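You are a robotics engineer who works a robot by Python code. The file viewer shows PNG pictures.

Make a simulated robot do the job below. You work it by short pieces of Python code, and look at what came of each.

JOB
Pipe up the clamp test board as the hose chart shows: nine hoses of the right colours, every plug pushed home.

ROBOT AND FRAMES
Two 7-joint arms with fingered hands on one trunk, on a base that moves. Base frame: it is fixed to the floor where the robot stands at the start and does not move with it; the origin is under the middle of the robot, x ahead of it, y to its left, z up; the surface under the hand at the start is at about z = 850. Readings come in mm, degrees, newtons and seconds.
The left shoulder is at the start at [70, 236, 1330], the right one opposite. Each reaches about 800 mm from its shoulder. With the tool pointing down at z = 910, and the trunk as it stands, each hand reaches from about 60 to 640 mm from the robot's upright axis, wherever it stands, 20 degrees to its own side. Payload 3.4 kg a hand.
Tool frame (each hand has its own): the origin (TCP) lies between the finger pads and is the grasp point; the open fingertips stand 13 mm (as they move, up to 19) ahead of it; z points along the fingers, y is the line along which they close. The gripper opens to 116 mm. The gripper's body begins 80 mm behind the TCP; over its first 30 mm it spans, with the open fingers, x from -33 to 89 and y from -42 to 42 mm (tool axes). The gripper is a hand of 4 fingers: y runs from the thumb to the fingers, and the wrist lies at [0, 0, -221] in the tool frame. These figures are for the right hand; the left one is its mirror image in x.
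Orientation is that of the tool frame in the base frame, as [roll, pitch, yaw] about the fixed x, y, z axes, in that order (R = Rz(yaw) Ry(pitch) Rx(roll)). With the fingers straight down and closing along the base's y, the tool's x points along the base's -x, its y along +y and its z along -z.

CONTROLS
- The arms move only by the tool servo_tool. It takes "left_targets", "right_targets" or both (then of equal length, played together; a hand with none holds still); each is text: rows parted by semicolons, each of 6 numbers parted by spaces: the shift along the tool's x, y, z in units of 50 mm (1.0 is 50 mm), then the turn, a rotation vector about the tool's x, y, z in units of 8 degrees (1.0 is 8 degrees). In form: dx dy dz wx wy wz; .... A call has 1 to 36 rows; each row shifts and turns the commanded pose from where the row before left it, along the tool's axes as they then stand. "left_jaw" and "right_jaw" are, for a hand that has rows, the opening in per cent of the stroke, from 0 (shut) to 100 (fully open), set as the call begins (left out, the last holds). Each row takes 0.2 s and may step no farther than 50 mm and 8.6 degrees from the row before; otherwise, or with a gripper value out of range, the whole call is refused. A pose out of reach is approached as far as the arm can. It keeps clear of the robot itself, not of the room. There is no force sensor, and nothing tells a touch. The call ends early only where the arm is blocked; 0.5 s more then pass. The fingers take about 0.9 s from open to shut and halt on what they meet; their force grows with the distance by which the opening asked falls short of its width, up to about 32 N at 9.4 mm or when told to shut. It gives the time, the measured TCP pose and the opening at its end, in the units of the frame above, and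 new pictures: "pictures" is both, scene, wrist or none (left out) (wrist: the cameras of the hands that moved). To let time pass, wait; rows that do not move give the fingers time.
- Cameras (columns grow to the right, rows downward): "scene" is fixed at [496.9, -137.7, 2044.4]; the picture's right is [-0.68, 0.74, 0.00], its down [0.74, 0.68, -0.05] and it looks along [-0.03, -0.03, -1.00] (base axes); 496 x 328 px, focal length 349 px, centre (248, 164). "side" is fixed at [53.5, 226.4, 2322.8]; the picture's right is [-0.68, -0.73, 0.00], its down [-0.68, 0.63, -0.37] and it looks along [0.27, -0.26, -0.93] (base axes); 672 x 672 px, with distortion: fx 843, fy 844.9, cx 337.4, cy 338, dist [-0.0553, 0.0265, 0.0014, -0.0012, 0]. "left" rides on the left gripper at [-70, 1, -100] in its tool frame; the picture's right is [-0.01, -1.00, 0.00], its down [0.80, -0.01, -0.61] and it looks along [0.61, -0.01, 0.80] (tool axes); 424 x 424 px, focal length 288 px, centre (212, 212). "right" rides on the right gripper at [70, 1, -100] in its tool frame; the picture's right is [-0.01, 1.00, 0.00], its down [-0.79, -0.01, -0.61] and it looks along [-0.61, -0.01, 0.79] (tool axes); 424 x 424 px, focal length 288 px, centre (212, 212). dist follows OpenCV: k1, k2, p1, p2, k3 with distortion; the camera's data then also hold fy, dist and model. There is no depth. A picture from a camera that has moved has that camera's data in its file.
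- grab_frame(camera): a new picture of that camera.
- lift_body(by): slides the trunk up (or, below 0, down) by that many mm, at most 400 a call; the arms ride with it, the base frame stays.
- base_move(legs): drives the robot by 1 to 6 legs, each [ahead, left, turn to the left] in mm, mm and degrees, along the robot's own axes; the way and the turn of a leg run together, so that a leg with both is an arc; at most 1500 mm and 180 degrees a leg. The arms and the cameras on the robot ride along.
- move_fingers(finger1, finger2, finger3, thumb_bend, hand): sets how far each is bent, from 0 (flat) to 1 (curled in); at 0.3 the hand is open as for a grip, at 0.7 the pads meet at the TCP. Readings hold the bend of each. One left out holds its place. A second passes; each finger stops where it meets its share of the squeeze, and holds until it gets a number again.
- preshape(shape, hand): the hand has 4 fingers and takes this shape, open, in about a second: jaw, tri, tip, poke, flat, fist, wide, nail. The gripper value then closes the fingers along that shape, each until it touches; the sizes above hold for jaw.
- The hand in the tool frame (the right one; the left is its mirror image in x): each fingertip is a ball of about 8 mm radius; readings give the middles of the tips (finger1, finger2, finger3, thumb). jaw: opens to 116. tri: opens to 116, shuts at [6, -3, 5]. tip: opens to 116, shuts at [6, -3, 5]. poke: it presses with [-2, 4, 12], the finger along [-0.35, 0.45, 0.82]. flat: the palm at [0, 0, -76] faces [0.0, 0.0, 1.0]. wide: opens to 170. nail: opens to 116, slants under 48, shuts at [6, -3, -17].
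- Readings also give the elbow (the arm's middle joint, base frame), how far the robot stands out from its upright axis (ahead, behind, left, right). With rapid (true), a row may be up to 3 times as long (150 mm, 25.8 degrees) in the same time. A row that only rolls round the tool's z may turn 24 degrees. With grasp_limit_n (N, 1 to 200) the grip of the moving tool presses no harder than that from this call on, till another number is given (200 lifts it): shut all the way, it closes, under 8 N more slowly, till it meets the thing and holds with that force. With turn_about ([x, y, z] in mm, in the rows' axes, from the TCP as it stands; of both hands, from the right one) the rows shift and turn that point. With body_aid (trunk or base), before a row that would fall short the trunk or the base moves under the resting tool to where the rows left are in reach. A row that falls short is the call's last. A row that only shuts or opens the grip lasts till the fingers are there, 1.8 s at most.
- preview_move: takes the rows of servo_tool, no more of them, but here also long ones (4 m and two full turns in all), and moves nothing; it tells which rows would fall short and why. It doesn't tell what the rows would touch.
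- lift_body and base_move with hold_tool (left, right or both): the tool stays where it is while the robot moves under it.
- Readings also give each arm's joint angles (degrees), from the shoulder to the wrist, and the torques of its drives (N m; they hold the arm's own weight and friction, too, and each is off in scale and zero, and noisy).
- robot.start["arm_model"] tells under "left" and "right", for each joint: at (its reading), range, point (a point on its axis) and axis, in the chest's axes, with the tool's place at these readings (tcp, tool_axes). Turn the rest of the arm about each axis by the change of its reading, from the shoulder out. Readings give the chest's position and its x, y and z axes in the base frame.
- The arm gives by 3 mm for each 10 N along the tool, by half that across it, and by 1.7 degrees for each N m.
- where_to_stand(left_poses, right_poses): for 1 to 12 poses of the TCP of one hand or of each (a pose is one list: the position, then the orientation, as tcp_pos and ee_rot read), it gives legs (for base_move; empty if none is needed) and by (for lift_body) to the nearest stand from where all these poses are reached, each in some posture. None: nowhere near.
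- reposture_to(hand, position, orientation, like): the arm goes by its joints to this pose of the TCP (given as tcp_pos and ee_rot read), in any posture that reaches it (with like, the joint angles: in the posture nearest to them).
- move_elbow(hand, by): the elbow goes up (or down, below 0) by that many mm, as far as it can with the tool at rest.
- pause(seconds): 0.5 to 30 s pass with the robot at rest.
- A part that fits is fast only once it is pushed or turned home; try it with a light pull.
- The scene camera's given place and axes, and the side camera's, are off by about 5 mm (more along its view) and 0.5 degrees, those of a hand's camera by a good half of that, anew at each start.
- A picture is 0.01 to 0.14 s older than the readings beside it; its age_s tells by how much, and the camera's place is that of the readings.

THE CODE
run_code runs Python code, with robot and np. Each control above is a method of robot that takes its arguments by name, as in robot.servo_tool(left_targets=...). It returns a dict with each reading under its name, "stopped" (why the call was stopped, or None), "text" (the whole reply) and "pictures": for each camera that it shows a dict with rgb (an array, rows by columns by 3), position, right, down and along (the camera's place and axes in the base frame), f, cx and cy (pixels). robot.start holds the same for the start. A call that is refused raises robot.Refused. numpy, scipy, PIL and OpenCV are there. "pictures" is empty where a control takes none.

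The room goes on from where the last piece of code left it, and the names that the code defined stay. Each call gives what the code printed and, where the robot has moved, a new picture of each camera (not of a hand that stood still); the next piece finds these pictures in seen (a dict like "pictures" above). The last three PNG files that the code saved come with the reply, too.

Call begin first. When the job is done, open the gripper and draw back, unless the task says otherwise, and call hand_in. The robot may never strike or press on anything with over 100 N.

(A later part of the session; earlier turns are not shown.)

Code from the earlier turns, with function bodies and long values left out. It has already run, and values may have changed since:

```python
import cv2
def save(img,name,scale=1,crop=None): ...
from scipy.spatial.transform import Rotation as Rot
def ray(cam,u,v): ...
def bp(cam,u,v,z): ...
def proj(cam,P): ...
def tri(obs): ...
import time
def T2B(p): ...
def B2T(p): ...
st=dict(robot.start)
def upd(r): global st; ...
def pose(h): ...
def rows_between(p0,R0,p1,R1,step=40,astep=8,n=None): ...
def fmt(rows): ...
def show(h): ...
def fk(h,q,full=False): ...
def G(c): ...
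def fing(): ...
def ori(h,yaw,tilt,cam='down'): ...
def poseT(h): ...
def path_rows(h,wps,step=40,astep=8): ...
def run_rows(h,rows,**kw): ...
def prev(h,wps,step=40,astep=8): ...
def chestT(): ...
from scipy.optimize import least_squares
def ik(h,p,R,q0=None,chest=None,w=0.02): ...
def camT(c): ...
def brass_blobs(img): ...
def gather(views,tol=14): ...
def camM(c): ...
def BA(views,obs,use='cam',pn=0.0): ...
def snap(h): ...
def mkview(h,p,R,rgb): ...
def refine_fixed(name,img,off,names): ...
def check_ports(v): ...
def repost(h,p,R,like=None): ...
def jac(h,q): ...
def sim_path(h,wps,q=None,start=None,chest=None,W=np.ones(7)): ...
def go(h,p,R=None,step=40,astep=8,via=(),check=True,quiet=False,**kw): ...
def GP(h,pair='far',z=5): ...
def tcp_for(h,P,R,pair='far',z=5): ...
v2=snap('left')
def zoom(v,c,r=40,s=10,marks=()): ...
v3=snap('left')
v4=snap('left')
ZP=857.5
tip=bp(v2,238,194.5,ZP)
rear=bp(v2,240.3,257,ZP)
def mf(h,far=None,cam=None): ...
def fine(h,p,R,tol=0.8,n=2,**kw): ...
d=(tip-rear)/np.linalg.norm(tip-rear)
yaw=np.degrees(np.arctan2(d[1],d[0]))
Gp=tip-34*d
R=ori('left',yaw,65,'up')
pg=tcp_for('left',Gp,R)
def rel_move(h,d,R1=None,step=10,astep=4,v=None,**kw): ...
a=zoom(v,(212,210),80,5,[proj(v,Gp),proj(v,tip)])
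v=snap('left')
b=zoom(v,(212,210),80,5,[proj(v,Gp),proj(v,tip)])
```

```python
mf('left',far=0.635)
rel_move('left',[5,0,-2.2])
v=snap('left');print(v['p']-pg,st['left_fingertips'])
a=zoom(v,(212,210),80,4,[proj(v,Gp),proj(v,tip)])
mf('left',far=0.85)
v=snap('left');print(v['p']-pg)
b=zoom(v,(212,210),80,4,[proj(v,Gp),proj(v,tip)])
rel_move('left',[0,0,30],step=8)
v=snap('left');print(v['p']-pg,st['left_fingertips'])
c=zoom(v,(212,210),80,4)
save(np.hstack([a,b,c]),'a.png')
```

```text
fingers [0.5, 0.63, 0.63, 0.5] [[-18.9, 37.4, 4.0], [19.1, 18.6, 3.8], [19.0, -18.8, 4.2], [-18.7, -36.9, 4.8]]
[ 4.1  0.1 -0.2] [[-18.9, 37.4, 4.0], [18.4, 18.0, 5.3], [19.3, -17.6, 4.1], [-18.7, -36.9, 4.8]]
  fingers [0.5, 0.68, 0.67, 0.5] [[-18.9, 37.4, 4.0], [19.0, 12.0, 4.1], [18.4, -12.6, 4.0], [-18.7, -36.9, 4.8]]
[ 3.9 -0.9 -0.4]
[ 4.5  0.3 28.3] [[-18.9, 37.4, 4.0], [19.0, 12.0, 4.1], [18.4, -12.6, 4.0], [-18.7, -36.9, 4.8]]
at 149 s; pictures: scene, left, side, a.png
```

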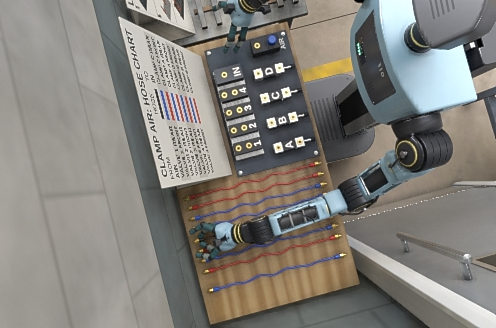

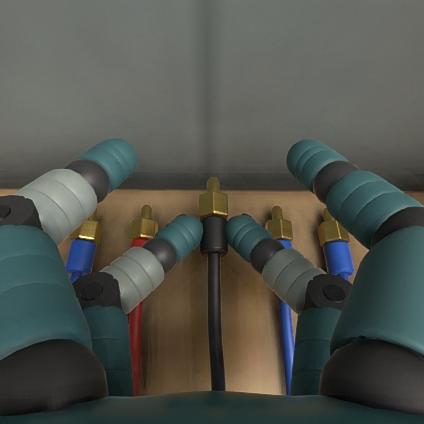

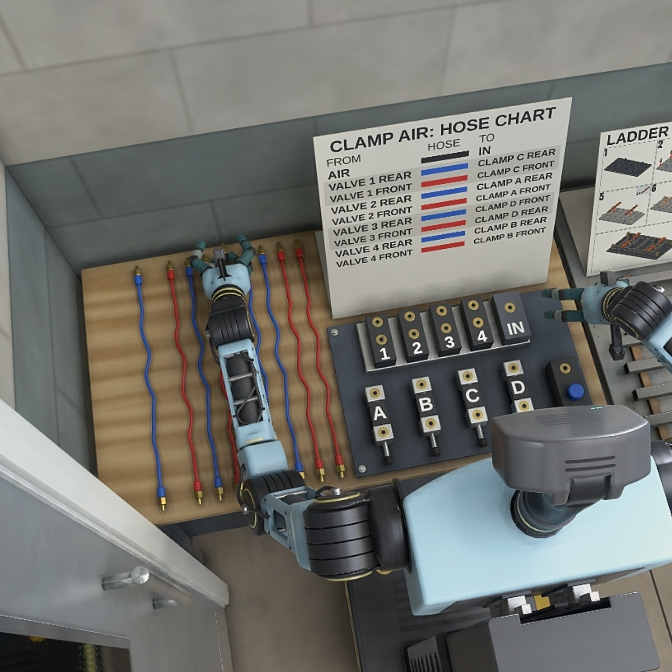

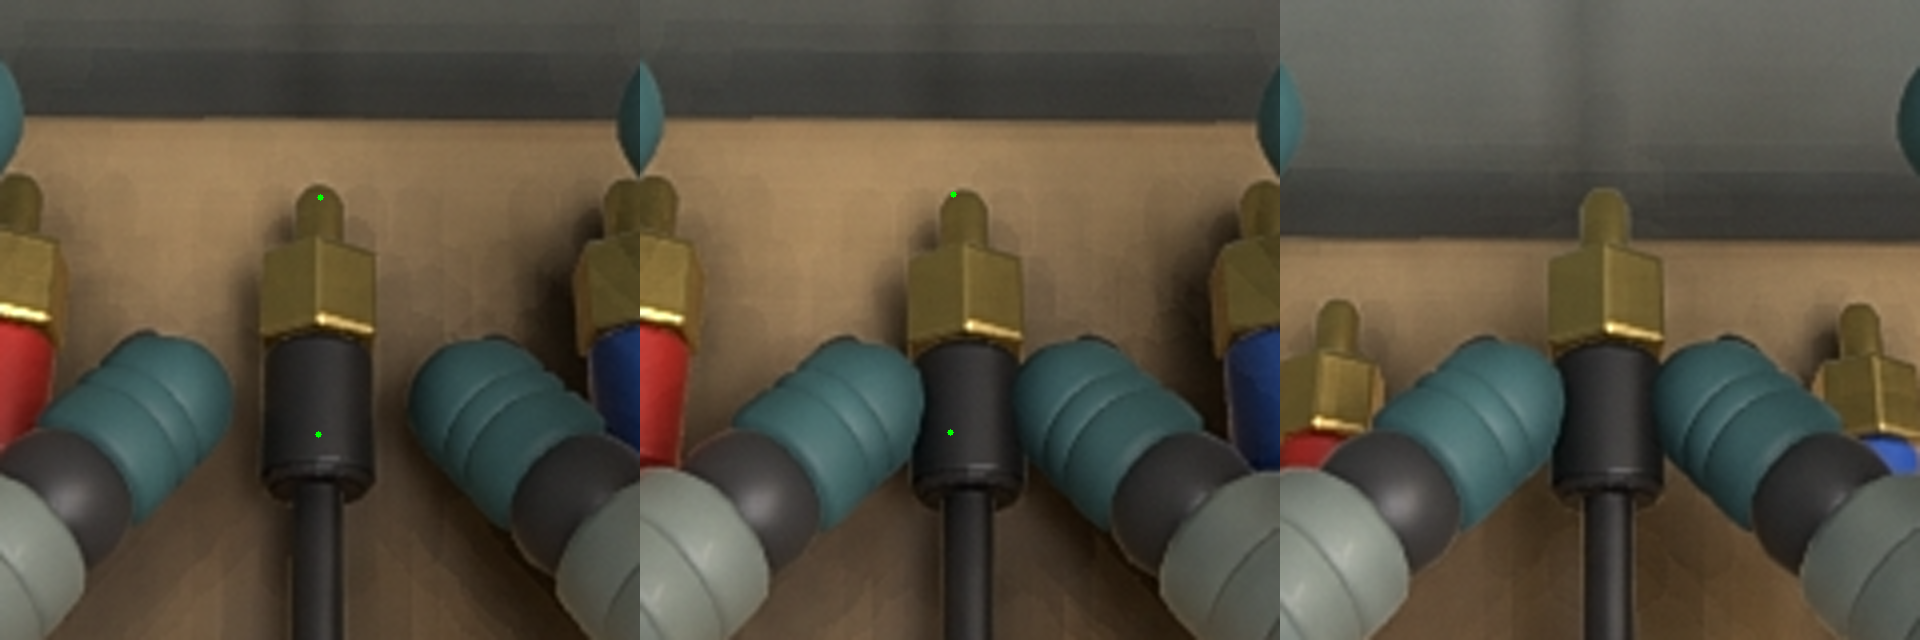

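```python
vh0=v
go('left',[660,312,960],None,step=15)
upd(robot.lift_body(by=150));show('left');show('right')
go('right',[430,-40,1060],ori('right',75,35));show('right')
vr=snap('right');vl=snap('left')
save(np.hstack([vr['rgb'][::-1,::-1],vl['rgb']]),'a.png',2)
```

```text
left T [ 659.3  311.7 1109.1] x [-0.42, -0.01, -0.91] z [0.91, 0.01, -0.42] w 59.3 q [11.4, 21.8, 3.8, 94.7, 22.4, -42.0, 89.0] elb [ 158.5  291.7 1137.9]
right T [ 445.  -306.  1139.3] x [-0.87, -0.0, -0.5] z [0.5, 0.0, -0.87] w 115.9 q [6.3, 47.9, -9.8, 138.0, 37.5, -96.4, -51.3] elb [ 123.7 -480.  1196.3]
right T [ 432.6  -40.4 1061.5] x [-0.21, -0.79, -0.57] z [0.15, 0.55, -0.82] w 115.9 q [26.7, 26.9, -45.9, 112.7, 52.1, -76.3, -110.8] elb [ 207.9 -387.7 1162.7]
at 156 s; pictures: scene, right, left, side, a.png
```

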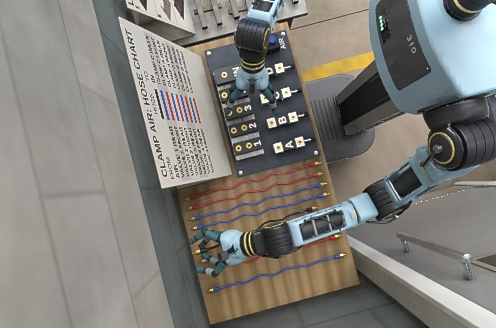

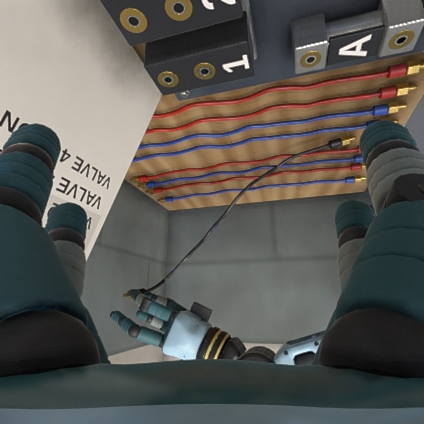

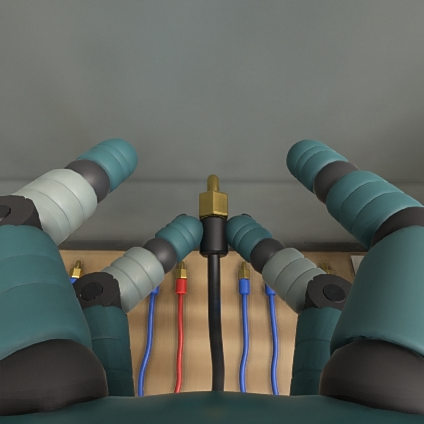

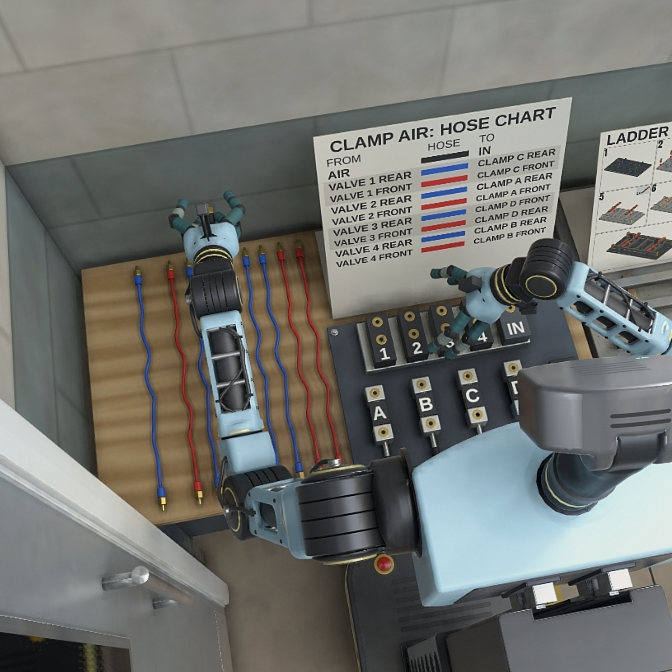

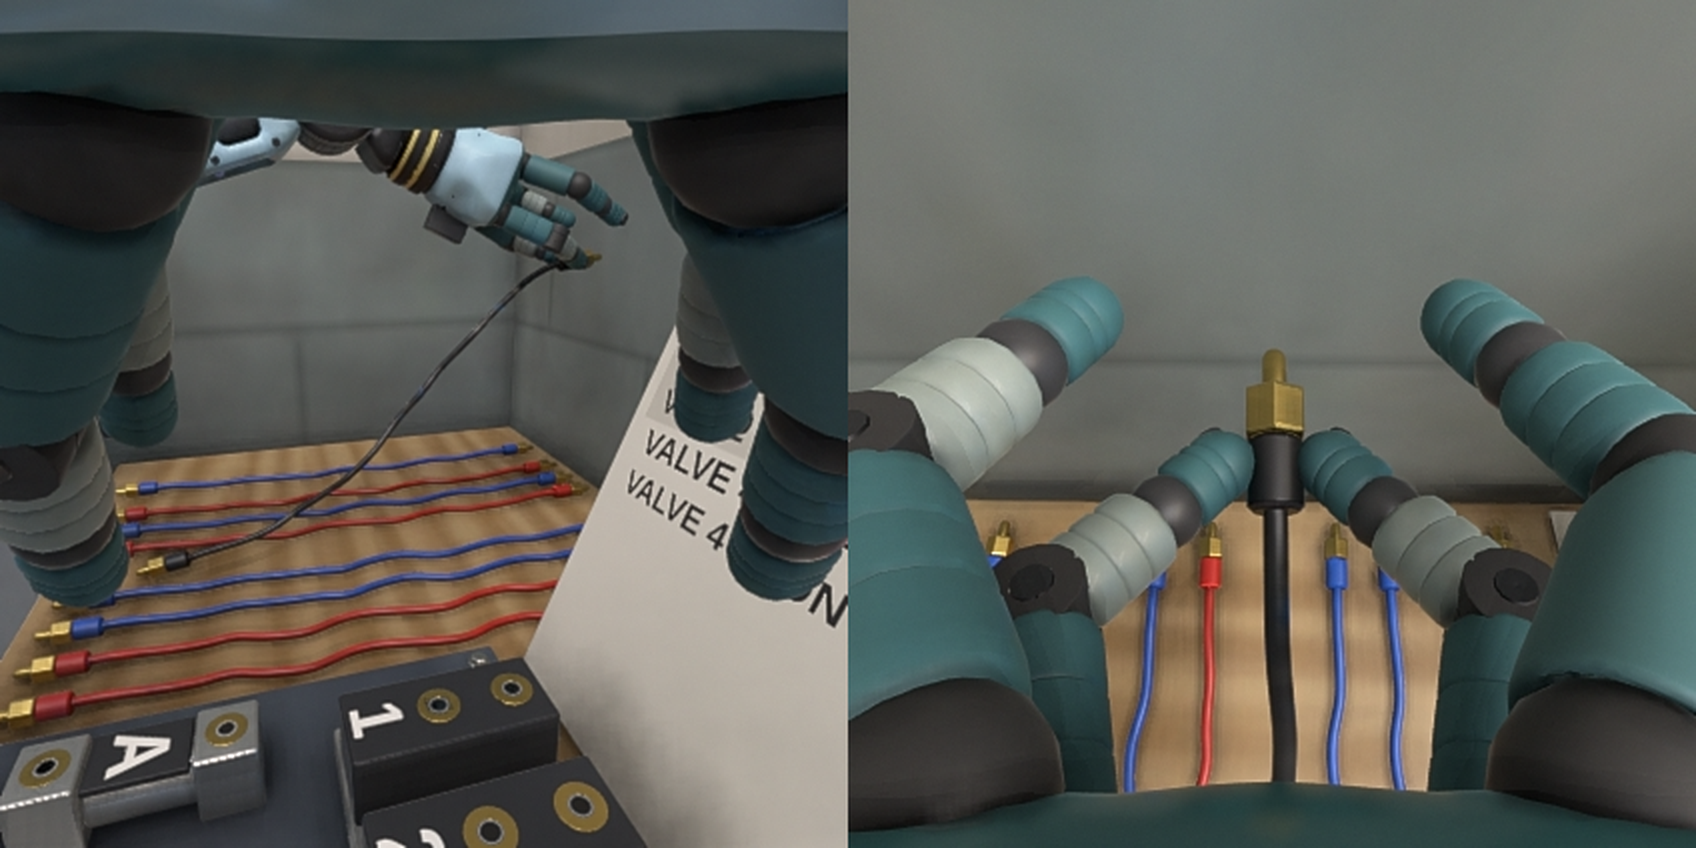

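```python
go('right',[380,-60,1070],ori('right',60,30))
upd(robot.lift_body(by=35));print(chestT()[0])
wps=[([560,312,1250],ori('left',0,90,'up')),([460,310,1360],ori('left',0,120,'up')),([430,250,1430],ori('left',-10,130,'up'))]
o=sim_path('left',wps)
for x in o[::5]+[o[-1]]: print(x)
go('left',*wps[-1],via=wps[:-1],step=20,astep=5);show('left')
upd(robot.pause(seconds=3))
vr=snap('right');vl=snap('left')
save(np.hstack([vr['rgb'][::-1,::-1],vl['rgb']]),'a.png',2)
```

```text
[  12.3  -45.5 1414.6]
(array([  8.9,  21.8,   5. ,  98.2,  22.6, -40.5,  89.1]), array([ 148.8,  293.5, 1168.8]), np.float64(1.3121792072301056e-06))
(array([ -6. ,  21.4,  11.9, 114.9,  25. , -29.7,  88.8]), array([  82.7,  295.4, 1160.3]), np.float64(1.4210408104224723e-06))
(array([-19.1,  20.8,  17.4, 126.1,  28.8, -13.8,  87.7]), array([  24.7,  295.7, 1166.6]), np.float64(1.1248069460055138e-06))
(array([-29.2,  20.8,  20.8, 132.7,  30.9,   6. ,  88. ]), array([ -18.4,  297.6, 1181.3]), np.float64(5.419711584847565e-07))
(array([-32.7,  22.5,  20.9, 139. ,  31.4,  15.6,  90.3]), array([ -30.5,  305.2, 1190.5]), np.float64(7.704382032886022e-07))
(array([-31.7,  24.2,  19.3, 143. ,  31.8,  17. ,  91.5]), array([ -24.4,  311.8, 1191.1]), np.float64(1.1513256327889285e-06))
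left T [ 429.   250.8 1431.5] x [0.63, -0.11, -0.77] z [0.76, -0.13, 0.64] w 59.3 q [-32.3, 25.0, 20.0, 143.5, 35.4, 17.0, 89.1] elb [ -26.8  315.4 1194.5]
at 167 s; pictures: scene, right, left, side, a.png
```

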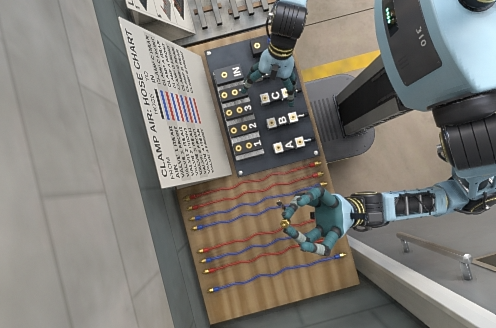

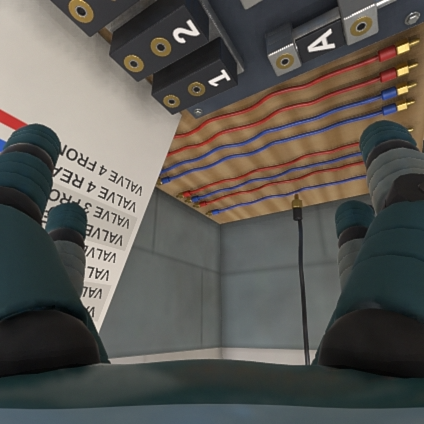

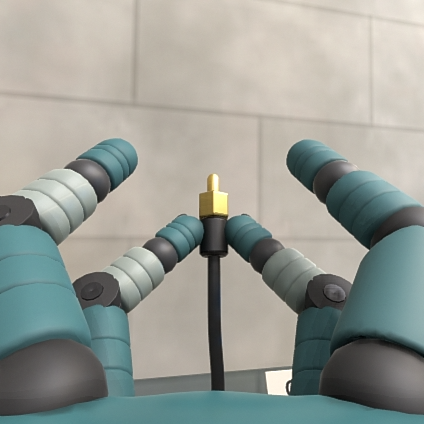

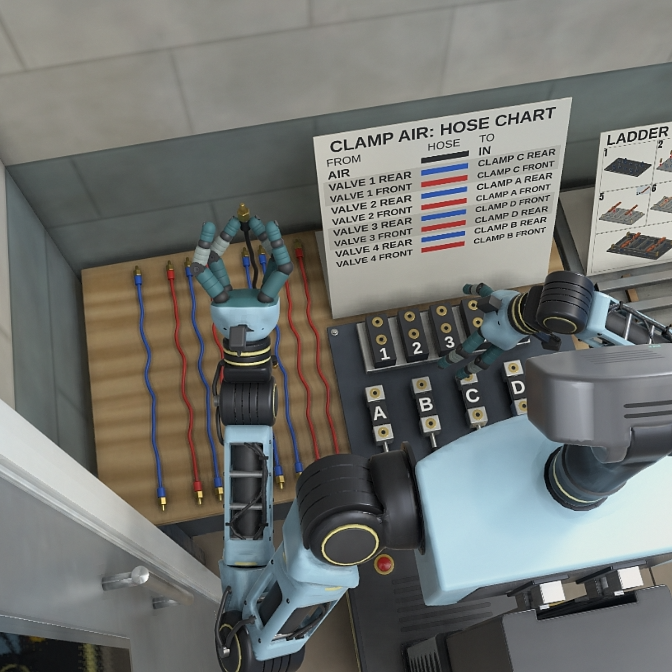

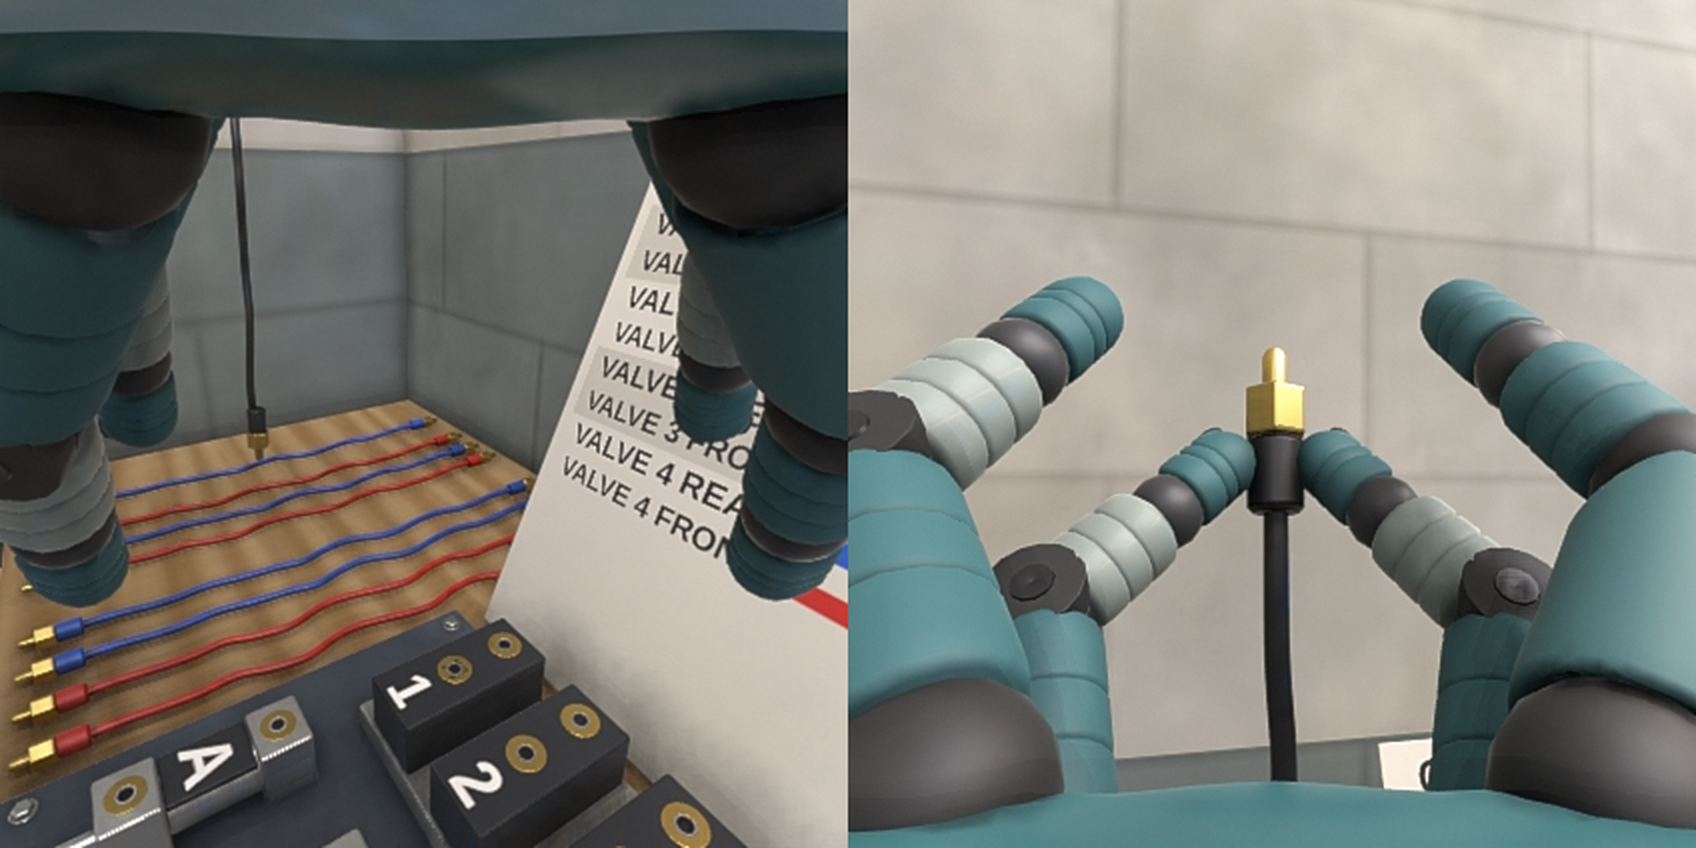

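```python
src=r'''
from scipy.ndimage import map_coordinates
def basis(d):
    a=np.array([0,1.,0]) if abs(d[1])<0.9 else np.array([1.,0,0])
    e1=np.cross(d,a);e1/=np.linalg.norm(e1);return e1,np.cross(d,e1)
_A=np.linspace(0,2*np.pi,20,endpoint=False)
def plug_parts(tip,d,phi):
    "3D point sets: stem, hex, sleeve, hose stub; d points toward the tip"
    e1,e2=basis(d)
    def ring(s,r,A=_A): return tip-s*d+r*(np.outer(np.cos(A),e1)+np.outer(np.sin(A),e2))
    H=phi+np.arange(6)*np.pi/3
    stem=np.vstack([ring(3-3*np.cos(a),3*np.sin(a)) for a in np.radians([12,35,60,90])]+[ring(12.3,3)])
    return [stem,np.vstack([ring(12.3,7.7,H),ring(24.2,7.7,H)]),np.vstack([ring(24.2,6.55),ring(41.3,6.55),ring(42,5.9)]),np.vstack([ring(42,3),ring(50,3)])]
def inpoly(P,H,m=0.3):
    E=np.roll(H,-1,0)-H;N=np.stack([E[:,1],-E[:,0]],1);N/=np.linalg.norm(N,axis=1)[:,None]+1e-9
    if np.dot(N[0],H[0]-H.mean(0))<0: N=-N
    return (((P[:,None,:]-H[None])*N[None]).sum(2)<m).all(1)
def contour(v,tip,d,phi,ds=1.5):
    parts=plug_parts(tip,d,phi);pp=[proj(v,p) for p in parts]
    idx=[cv2.convexHull(p.astype(np.float32),returnPoints=False).ravel() for p in pp]
    hull=[p[i] for p,i in zip(pp,idx)]
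    sc=np.dot(tip-v['position'],d)
    out=[]
    bounds=[12.3,24.2,42]
    for k in range(4):
        H=hull[k];I=idx[k];E=np.roll(H,-1,0)-H;Ln=np.linalg.norm(E,axis=1);cs=np.r_[0,np.cumsum(Ln)]
        t=np.arange(0,cs[-1],ds);j=np.clip(np.searchsorted(cs,t,'right')-1,0,len(H)-1);f=(t-cs[j])/(Ln[j]+1e-9)
        P=H[j]+E[j]*f[:,None];N=np.stack([E[j,1],-E[j,0]],1)/(Ln[j,None]+1e-9)
        N*=np.sign(((P-H.mean(0))*N).sum(1))[:,None]
        ok=np.ones(len(P),bool)
        for m in range(4):
            if m==k: continue
            b=bounds[k] if m>k else bounds[k-1]
            front=(sc>b) if m>k else (sc<b)
            if front or {k,m}!={1,2}: ok&=~inpoly(P,hull[m])
        ia=I[j];ib=I[(j+1)%len(I)]
        if k==3: ok&=~((ia>=20)&(ib>=20))
        out.append((k,ia[ok],ib[ok],f[ok],P[ok],N[ok]))
    return out,hull
def samp(img,P):
    P=np.asarray(P);sh=P.shape[:-1];Q=P.reshape(-1,2).astype(np.float32)-0.5
    return np.stack([map_coordinates(img[...,c],[Q[:,1],Q[:,0]],order=1,mode='nearest') for c in range(img.shape[2])],-1).reshape(sh+(img.shape[2],))
def classmaps(rgb,col):
    im=rgb.astype(np.float32)+4;r,g,b=im[...,0],im[...,1],im[...,2];sg=lambda x:1/(1+np.exp(-np.clip(x,-30,30)))
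    brass=sg((0.56-b/g)/0.04)*sg((1.36-r/g)/0.04)*sg((r/g-0.95)/0.04)
    if col=='red': s=sg((r/np.maximum(g,b)-1.9)/0.15)
    elif col=='blue': s=sg((b/r-1.7)/0.12)*sg((b/g-1.3)/0.06)
    else: s=sg((62-im.max(2))/7)*sg((1.25-im.max(2)/im.min(2))/0.05)
    teal=sg((g/r-1.22)/0.04)*sg((1.25-b/g)/0.04)
    return brass,s,teal
def coarse(v,tip,d,col,rad=30):
    "best picture shift of the model"
    brass,s,teal=classmaps(v['rgb'],col);_,hull=contour(v,tip,d,0.)
    allp=np.vstack(hull);lo=np.floor(allp.min(0)).astype(int)-6;hi=np.ceil(allp.max(0)).astype(int)+6;w,h=hi-lo
    def mask(hs):
        m=np.zeros((h,w),np.uint8)
        for H in hs: cv2.fillConvexPoly(m,np.round((H-lo-0.5)*16).astype(np.int32),1,shift=4)
        return m
    mb=mask(hull[:2]);ms=mask(hull[2:])*(1-mb);al=mb|ms;ring=cv2.dilate(al,np.ones((9,9),np.uint8))-al
    pad=rad+300;F=lambda a:cv2.copyMakeBorder(a.astype(np.float32),pad,pad,pad,pad,cv2.BORDER_CONSTANT)[lo[1]+pad-rad:hi[1]+pad+rad,lo[0]+pad-rad:hi[0]+pad+rad]
    Kb=mb/mb.sum()-0.7*(ring+ms)/(ring+ms).sum();Ks=ms/ms.sum()-0.7*(ring+mb)/(ring+mb).sum()
    S=cv2.matchTemplate(F(brass),Kb.astype(np.float32),cv2.TM_CCORR)+cv2.matchTemplate(F(s),Ks.astype(np.float32),cv2.TM_CCORR)
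    yy,xx=np.mgrid[-rad:rad+1,-rad:rad+1];S=S-0.1*(xx**2+yy**2)/rad**2
    j,i=np.unravel_index(np.argmax(S),S.shape)
    return np.array([i-rad,j-rad],float),float(S.max())
def fit_plug(vs,tip,d,col,prior=None,rad=20,spos=10,sang=10,verbose=True):
    "vs: views in one frame; prior(tip,d)->extra residuals"
    tip=np.array(tip,float);d=np.array(d,float);d/=np.linalg.norm(d);tip0=tip.copy();d0=d.copy();e1,e2=basis(d0)
    def un(x):
        dd=d0+np.radians(x[3])*e1+np.radians(x[4])*e2;return tip0+x[:3],dd/np.linalg.norm(dd)
    def pri(x):
        t,dd=un(x);return np.r_[x[:3]/spos,x[3:5]/sang,[] if prior is None else prior(t,dd)]
    x=np.zeros(6);scs=[]
    if rad:
      for rr in (rad,6):
        t,dd=un(x);tg=[];scs=[]
        for v in vs:
            sh,sc=coarse(v,t,dd,col,rr);tg.append(proj(v,t-20*dd)+sh);scs.append(round(sc,2))
        x[:5]=least_squares(lambda y:np.r_[np.concatenate([proj(v,un(y)[0]-20*un(y)[1])-g for v,g in zip(vs,tg)]),pri(y)],x[:5]).x
    ims=[np.sqrt(v['rgb'].astype(np.float32)+8)*12 for v in vs];teals=[classmaps(v['rgb'],col)[2][...,None] for v in vs]
    def step(x,W):
        t,dd=un(x);M=[];tot=0
        for v,im,tl in zip(vs,ims,teals):
            cs,_=contour(v,t,dd,x[5]);o=np.arange(-W,W+.01,0.25)
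            for k,ia,ib,f,P,N in cs:
                if len(P)==0: continue
                Q=P[:,None,:]+o[None,:,None]*N[:,None,:]
                g=np.linalg.norm(samp(im,Q+0.75*N[:,None,:])-samp(im,Q-0.75*N[:,None,:]),axis=2)
                j=np.argmax(g*np.exp(-o**2/(2*(W*0.9)**2)),1)
                for _ in range(3):
                    jl=np.clip(j-1,0,len(o)-1);jr=np.clip(j+1,0,len(o)-1);ar=np.arange(len(j))
                    j=np.where(g[ar,jl]>g[ar,j],jl,np.where(g[ar,jr]>g[ar,j],jr,j))
                gm=g[np.arange(len(j)),j];occ=samp(tl,P-1.5*N)[:,0]>0.5
                w=np.clip((gm-4)/20,0,1)*(~occ)*(samp(tl,P+1.0*N)[:,0]<0.5)*((P>1)&(P<423)).all(1)*(0.4 if k==3 else 1)
                tot+=(np.minimum(g[:,len(o)//2],35)*(~occ)).sum()
                M.append((v,k,ia,ib,f,P+o[j,None]*N,N,w))
        def res(y):
            t,dd=un(y);parts=plug_parts(t,dd,y[5]);r=[]
            for v,k,ia,ib,f,Q,N,w in M:
                pp=proj(v,parts[k]);P=pp[ia]*(1-f[:,None])+pp[ib]*f[:,None];e=((P-Q)*N).sum(1)*w
                r.append(np.sign(e)*np.sqrt(np.log1p((e/0.6)**2))*0.6/0.8)
            return np.r_[np.concatenate(r),pri(y),(y[5]-x[5])/0.3]
        r=least_squares(res,x,max_nfev=6,x_scale=[1,1,1,2,2,.1]);return r.x,tot
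    for W in(4,3): x,_=step(x,W)
    best=None
    for ph in np.radians([0,20,40]):
        y=x.copy();y[5]=ph
        for W in(2.5,2,1.5,1.5): y,tot=step(y,W)
        if best is None or tot>best[0]: best=(tot,y)
    t,dd=un(best[1])
    return dict(tip=t,d=dd,phi=best[1][5],sc=scs)
def overlay(v,F,r=50,s=6,marks=(),flip=False):
    c=proj(v,F['tip']-20*F['d']);im=zoom(v,c,r,s,marks);u,w=int(c[0]),int(c[1])
    cs,_=contour(v,F['tip'],F['d'],F['phi'],ds=2.5)
    for k,ia,ib,f,P,N in cs:
        for p in P: cv2.circle(im,(int((p[0]-u+r)*s),int((p[1]-w+r)*s)),1,(0,255,255),-1)
    return im[::-1,::-1] if flip else im
def intool(v,vh=None):
    "view v expressed in the tool frame of view vh (default itself)"
    vh=v if vh is None else vh;o=dict(v)
    o['position']=vh['R'].T@(v['position']-vh['p'])
    for k in('right','down','along'): o[k]=vh['R'].T@v[k]
    return o
'''
open('fit.py','w').write(src);exec(src)
t0=time.time()
F=fit_plug([v2,v3,v4],[714,344,860],[1,0.05,0],'red');print(F,time.time()-t0)
a=[overlay(v,F,45,5) for v in(v2,v3,v4)]
def pinch(v,pair):
    t=v['tips'];return (t[1]+t[2])/2 if pair=='far' else (t[0]+t[3])/2
def axis_prior(c,sig=1.0,s0=None):
    def f(t,d):
        w=c-t;s=-np.dot(w,d);return np.r_[(w+s*d)/sig,d[1]/0.05]
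    return f
b=[]
for v in(vh0,vl):
    c=pinch(v,'far');d=np.array([-np.sin(.5),0,np.cos(.5)])
    F=fit_plug([intool(v)],c+30*d,d,'black',axis_prior(c,1.5),rad=10,sang=20);print(F,np.degrees(np.arctan2(-F['d'][0],F['d'][2])),c)
    b.append(overlay(intool(v),F,45,5))
fr=[]
for i in range(4):
    upd(robot.pause(seconds=0.5));fr.append(zoom(snap('right'),(297,203),22,5))
b.append(cv2.resize(np.vstack([np.hstack(fr[:2]),np.hstack(fr[2:])]),(450,450)))
save(np.vstack([np.hstack(a),np.hstack(b)]),'a.png')
```

```text
{'tip': array([717.8, 347.5, 857. ]), 'd': array([ 1.,  0., -0.]), 'phi': np.float64(1.135033937818913), 'sc': [1.36, 1.28, 1.28]} 1.9130630493164062
{'tip': array([ 1.8, -0.4, 30.3]), 'd': array([-0.6,  0. ,  0.8]), 'phi': np.float64(0.06875272433211109), 'sc': [0.86]} 34.06047987323301 [18.7 -0.3  4. ]
{'tip': array([ 4. , -0.2, 31.5]), 'd': array([-0.5,  0. ,  0.8]), 'phi': np.float64(0.04788652603525941), 'sc': [0.7]} 32.077752428682984 [18.8 -1.   3.7]
at 173 s; pictures: scene, side, a.png
```

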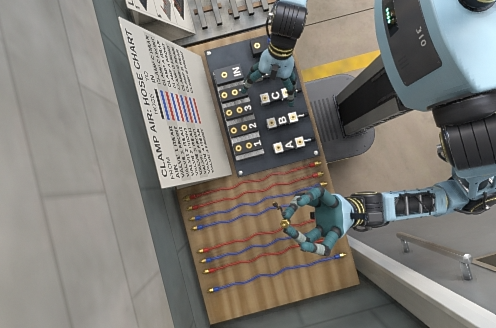

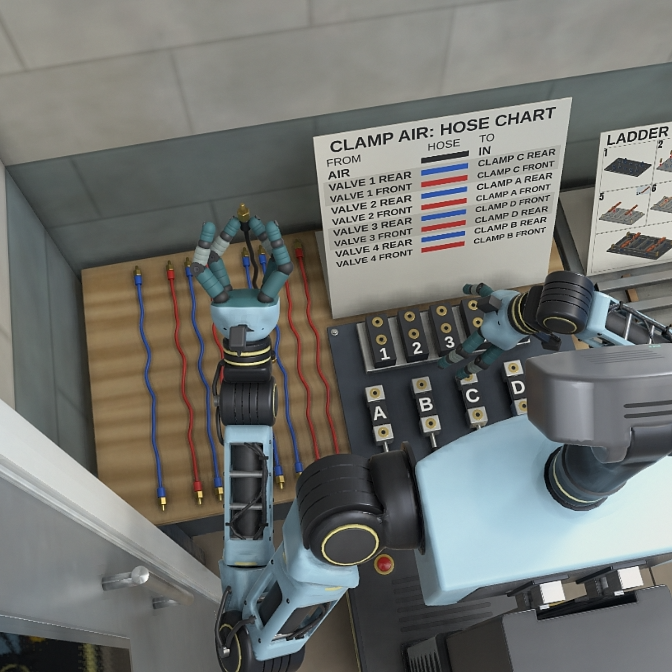

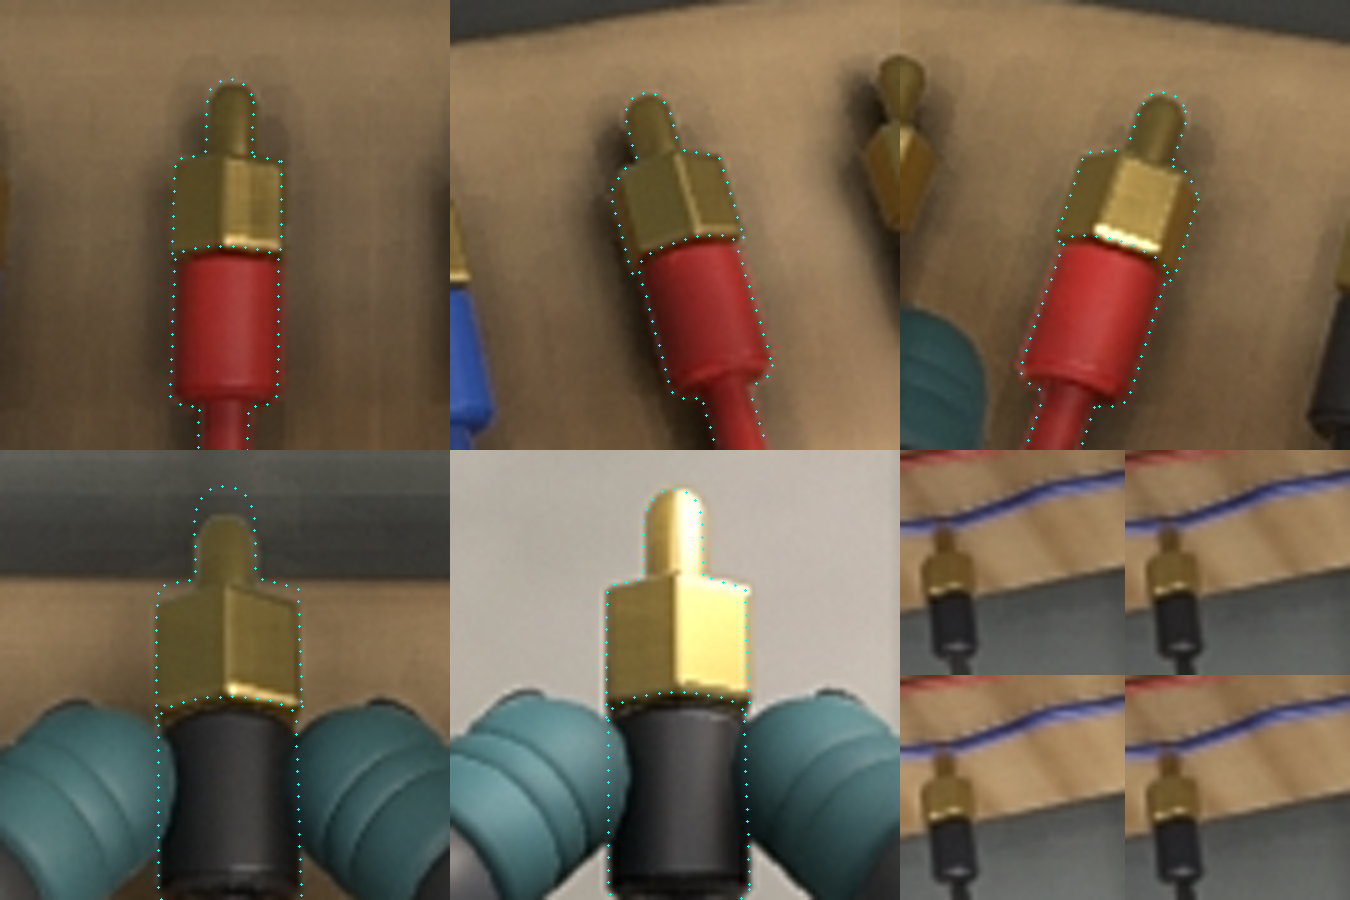

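```python
src=src.replace("ims=[np.sqrt(v['rgb'].astype(np.float32)+8)*12 for v in vs]","ims=[feat(v['rgb']) for v in vs]")
src=src.replace("def fit_plug(","def feat(rgb):\n    a=np.log(rgb.astype(np.float32)+14);return np.dstack([np.sqrt(rgb.mean(2)+8)*14,110*(a[...,0]-a[...,1]),110*(a[...,2]-a[...,1])]).astype(np.float32)\ndef fit_plug(")
src=src.replace("+[ring(12.3,3)])","+[ring(12,3)])").replace("ring(12.3,7.7,H),ring(24.2,7.7,H)","ring(12,7.6,H),ring(24,7.6,H)").replace("ring(24.2,6.55),ring(41.3,6.55),ring(42,5.9)","ring(24,6.5),ring(40.7,6.5),ring(41.4,5.9)").replace("ring(42,3),ring(50,3)","ring(41.4,3),ring(49,3)").replace("[12.3,24.2,42]","[12,24,41.4]")
open('fit.py','w').write(src);exec(src)
b=[]
for v in(vh0,vl):
    c=pinch(v,'far');d=np.array([-np.sin(.5),0,np.cos(.5)])
    F=fit_plug([intool(v)],c+30*d,d,'black',axis_prior(c,1.5),rad=10,sang=20);print(F,np.degrees(np.arctan2(-F['d'][0],F['d'][2])),c)
    b.append(overlay(intool(v),F,45,5))
vl=snap('left');Pl=vl['p']+vl['R']@pinch(vl,'far');print('left pinch',Pl)
vr=snap('right');o,dr=ray(vr,283,195)
# first guess: on this ray, under the left pinch
t=np.dot((Pl-[25,0,0]-o)[:2],dr[:2])/np.dot(dr[:2],dr[:2]);hang=o+t*dr;print('hang',hang,hang-Pl)
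vs=[]
for yaw,dist in((75,110),(30,100)):
    R=ori('right',yaw,40);u=np.array([np.cos(np.radians(yaw)),np.sin(np.radians(yaw)),0])
    go('right',tcp_for('right',hang+[0,0,45]-dist*u,R,'cam'),R);show('right');vs.append(snap('right'))
F=fit_plug(vs,hang,[0,0,-1],'black',rad=45,spos=20);print(F,F['tip']-Pl)
b+=[overlay(v,F,45,5,flip=True) for v in vs]
save(np.hstack(b),'a.png')
```

```text
{'tip': array([ 1.1, -0.2, 29.8]), 'd': array([-0.6,  0. ,  0.8]), 'phi': np.float64(0.0904138373509978), 'sc': [0.88]} 36.27626173959825 [18.7 -0.3  4. ]
{'tip': array([ 3.4, -0.3, 30.2]), 'd': array([-0.5,  0. ,  0.9]), 'phi': np.float64(0.0838195259186602), 'sc': [0.71]} 31.64860457791343 [18.8 -1.   3.7]
left pinch [ 444.   247.  1419.9]
hang [430.3 244.  967.9] [ -13.7   -3.  -452. ]
pose error 5.1
right T [ 408.9  149.4 1026.1] x [-0.2, -0.74, -0.64] z [0.16, 0.62, -0.77] w 115.9 q [29.0, -0.9, -62.8, 83.3, 34.7, -58.5, -104.2] elb [ 219.7 -253.8 1183.9]
Traceback (most recent call last):
  File "code31", line 17, in <module>
    go('right',tcp_for('right',hang+[0,0,45]-dist*u,R,'cam'),R);show('right');vs.append(snap('right'))
    ~~^^^^^^^^^^^^^^^^^^^^^^^^^^^^^^^^^^^^^^^^^^^^^^^^^^^^^^^^^
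  File "code20", line 11, in go
    if 'would fall short' in t: raise RuntimeError(t.split('\n')[0])
                                ^^^^^^^^^^^^^^^^^^^^^^^^^^^^^^^^^^^^
RuntimeError: right hand would fall short: row 6 (row 6: the arm would meet the robot's body; short by 6.0 mm and 4.0 degrees; the last pose is in reach with the trunk moved by -50.0 mm; with body_aid the robot looks for a place from which the rows are in reach)
at 175 s; pictures: scene, right, side
```

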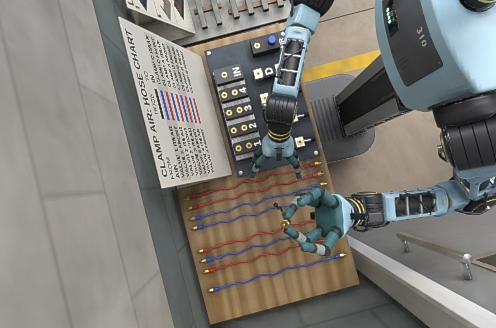

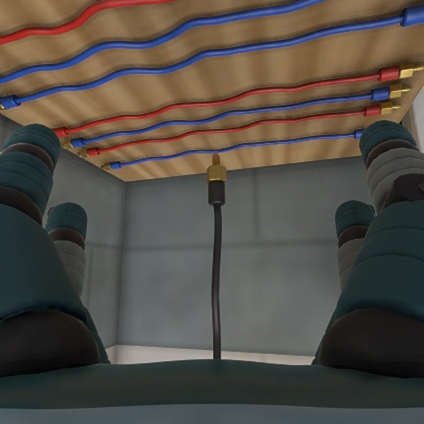

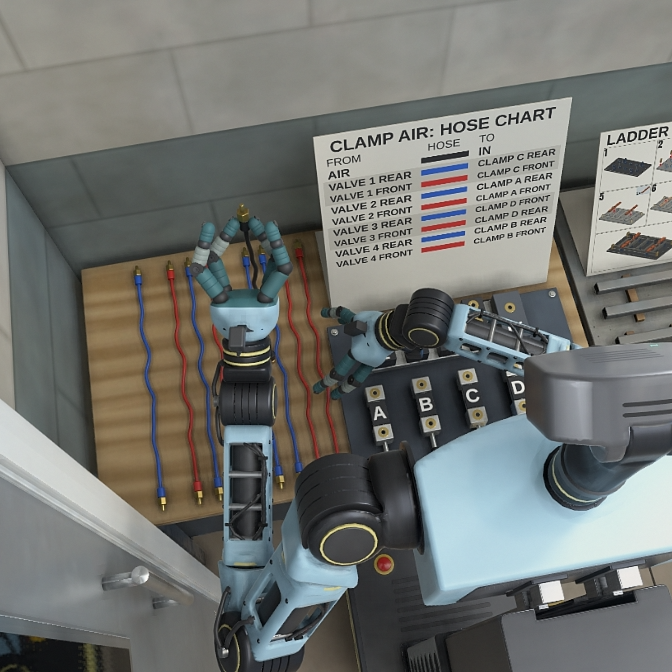

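```python
for yaw,dist in((105,80),(60,60)):
    R=ori('right',yaw,40);u=np.array([np.cos(np.radians(yaw)),np.sin(np.radians(yaw)),0])
    try:
        go('right',tcp_for('right',hang+[0,0,45]-dist*u,R,'cam'),R);show('right');vs.append(snap('right'))
    except RuntimeError as e: print(e)
F=fit_plug(vs,hang,[0,0,-1],'black',rad=45,spos=20);print(F,F['tip']-Pl,np.round(F['d'],3).tolist())
b=b[:2]+[overlay(v,F,45,5,flip=True) for v in vs]
while len(b)<6:b.append(b[0]*0)
save(np.vstack([np.hstack(b[:3]),np.hstack(b[3:])]),'a.png')
```

```text
right T [ 444.2  177.2 1031.8] x [0.2, -0.74, -0.64] z [-0.17, 0.62, -0.77] w 115.9 q [47.6, -17.0, -58.4, 42.8, 67.7, -63.8, -155.3] elb [ 275.4 -182.7 1257.8]
right T [ 408.6  201.9 1029.4] x [-0.38, -0.66, -0.64] z [0.32, 0.56, -0.76] w 115.9 q [35.3, -9.5, -74.8, 74.9, 20.5, -54.7, -72.8] elb [ 235.6 -211.7 1201.6]
{'tip': array([430.6, 247.9, 968. ]), 'd': array([ 0.,  0., -1.]), 'phi': np.float64(-0.005258476856559717), 'sc': [1.07, 1.11, 1.11]} [ -13.4    0.9 -452. ] [0.006, 0.017, -1.0]
at 179 s; pictures: scene, right, side, a.png
```

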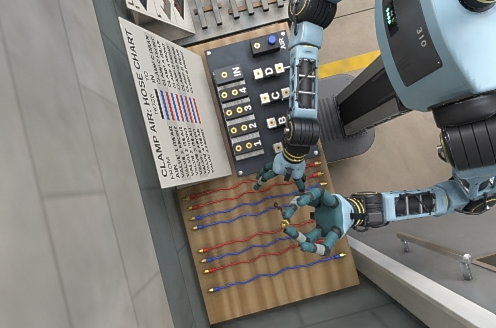

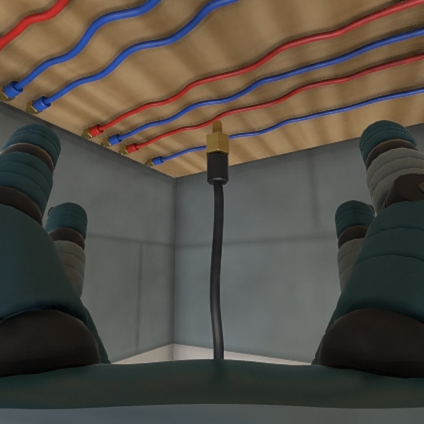

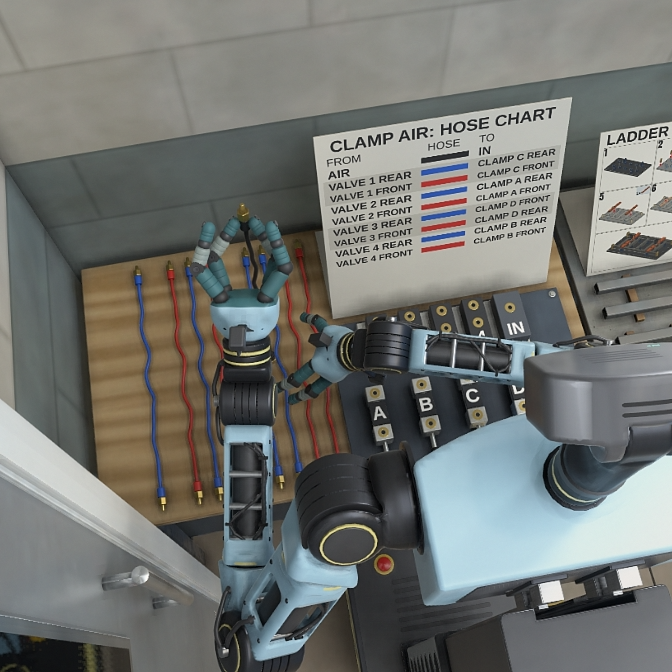

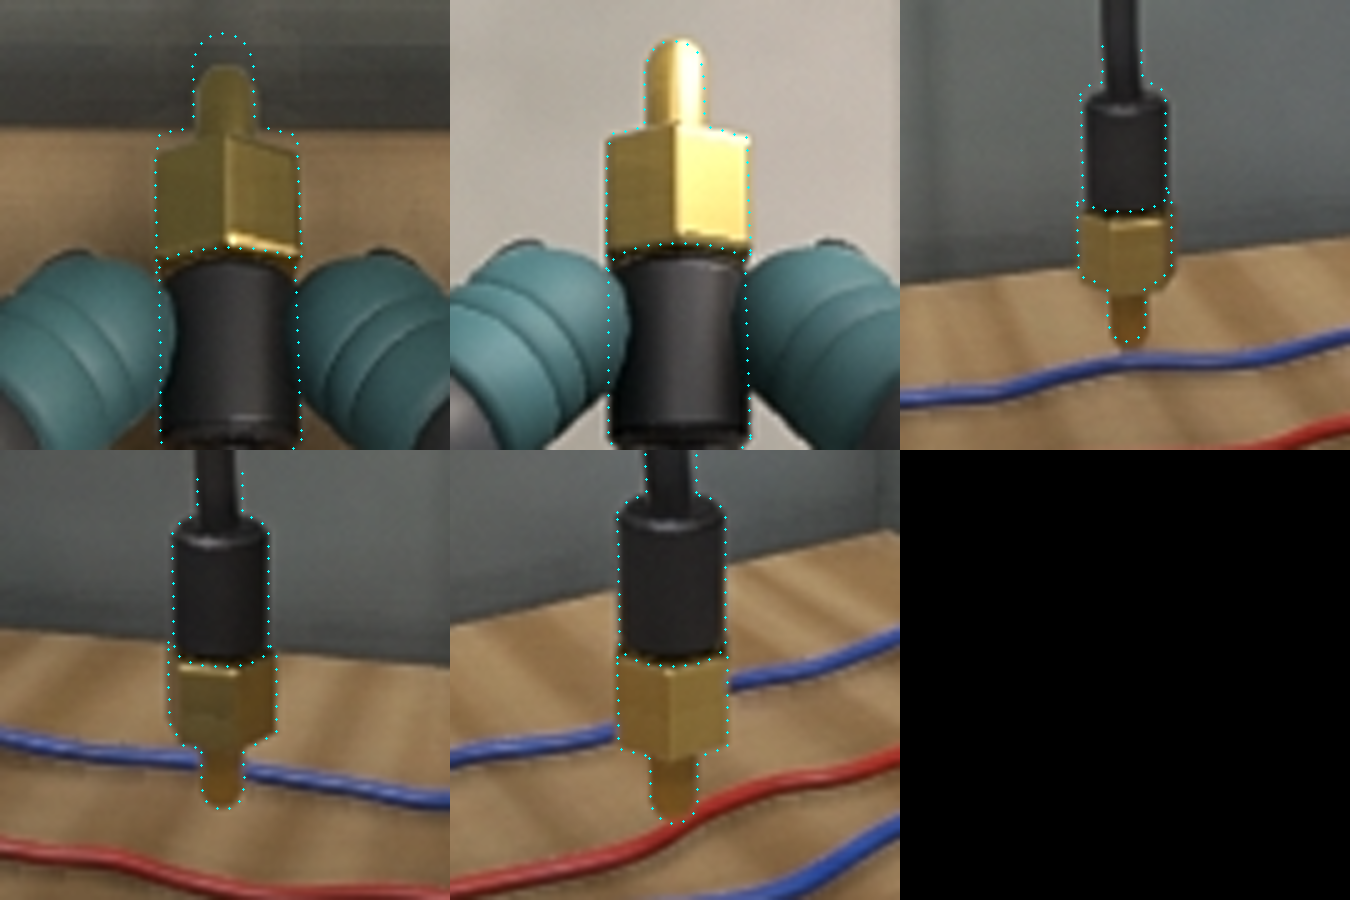

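```python
mf('right',far=0.55,cam=0.56)
R=ori('right',65,38);Gp=F['tip']-32*F['d'];pg=tcp_for('right',Gp,R,'cam',4)
u=np.array([np.cos(np.radians(65)),np.sin(np.radians(65)),0])
go('right',pg-30*u,R,step=20);go('right',pg,R,step=10)
v=fine('right',pg,R);print(v['p']-pg);show('right')
F2=fit_plug([v],F['tip'],F['d'],'black',rad=10,spos=1.5,sang=3);print(F2)
print('in tool',v['R'].T@(F2['tip']-32*F2['d']-v['p']),v['R'].T@(Gp-v['p']),pinch(v,'cam'))
save(overlay(v,F2,90,5,[proj(v,Gp)],True),'a.png')
```

```text
fingers [0.56, 0.55, 0.55, 0.56] [[19.4, 29.9, 4.1], [-18.6, 28.7, 5.2], [-19.2, -29.6, 4.6], [18.9, -28.6, 4.4]]
Traceback (most recent call last):
  File "code33", line 4, in <module>
    go('right',pg-30*u,R,step=20);go('right',pg,R,step=10)
                                  ~~^^^^^^^^^^^^^^^^^^^^^^
  File "code20", line 11, in go
    if 'would fall short' in t: raise RuntimeError(t.split('\n')[0])
                                ^^^^^^^^^^^^^^^^^^^^^^^^^^^^^^^^^^^^
RuntimeError: right hand would fall short: row 1, 2, 3, 4 (row 1: the arm would meet the robot's body; short by 7.0 mm and 0.0 degrees; the last pose is in reach with the trunk moved by -100.0 mm; with body_aid the robot looks for a place from which the rows are in reach)
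at 183 s; pictures: scene, right, side
```

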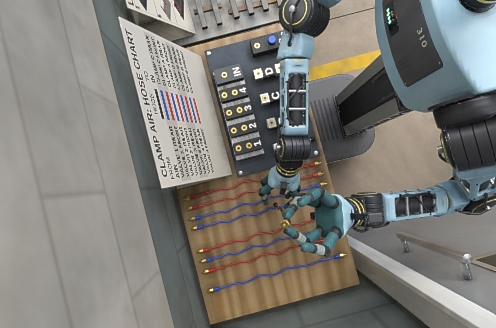

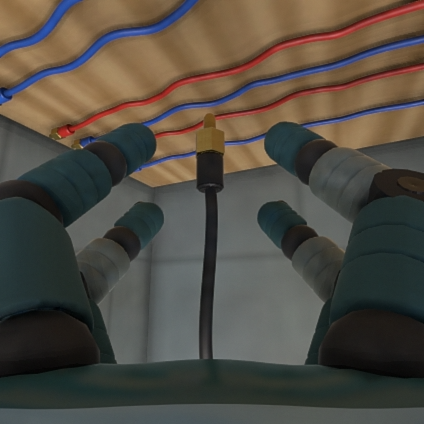

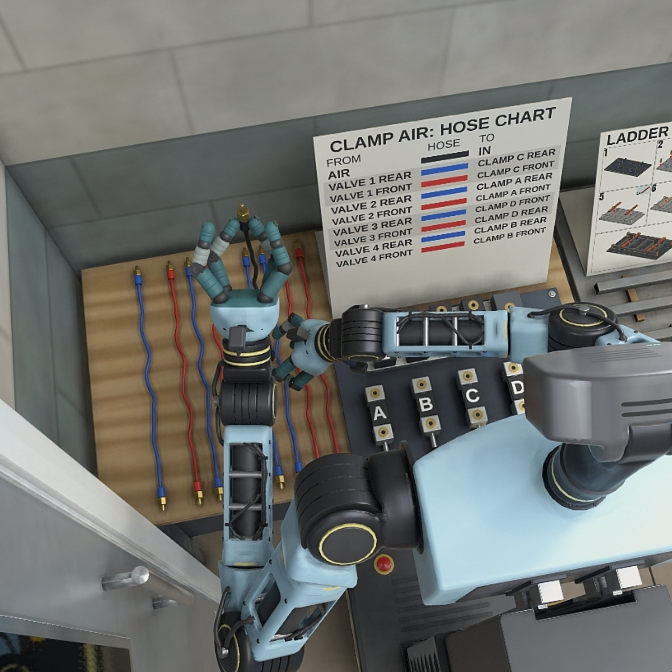

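```python
show('right')
upd(robot.move_elbow(hand='right',by=50));show('right')
print(prev('right',[(pg,R)],10))
```

```text
right T [ 421.9  230.3 1014.7] x [-0.34, -0.72, -0.61] z [0.26, 0.55, -0.79] w 42.4 q [50.7, -16.8, -89.0, 57.6, 40.6, -44.1, -72.8] elb [ 271.8 -177.9 1255.1]
right T [ 421.8  231.5 1014.4] x [-0.34, -0.71, -0.61] z [0.26, 0.55, -0.79] w 42.4 q [67.1, -19.8, -111.3, 57.6, 56.8, -33.3, -57.5] elb [ 301.8 -166.2 1307.8]
right hand would fall short: row 2, 3, 4 (row 2: the arm would meet the robot's body; short by 8.0 mm and 0.0 degrees; the last pose is in reach with the trunk moved by -100.0 mm; with body_aid the robot looks for a place from which the rows are in reach)
right fingertips at the last pose, as now bent (base frame): [[481.0, -4.0, 1000.0], [507.0, 12.0, 1023.0], [538.0, -38.0, 1024.0], [512.0, -53.0, 1000.0]]
at 184 s; pictures: scene, side
```

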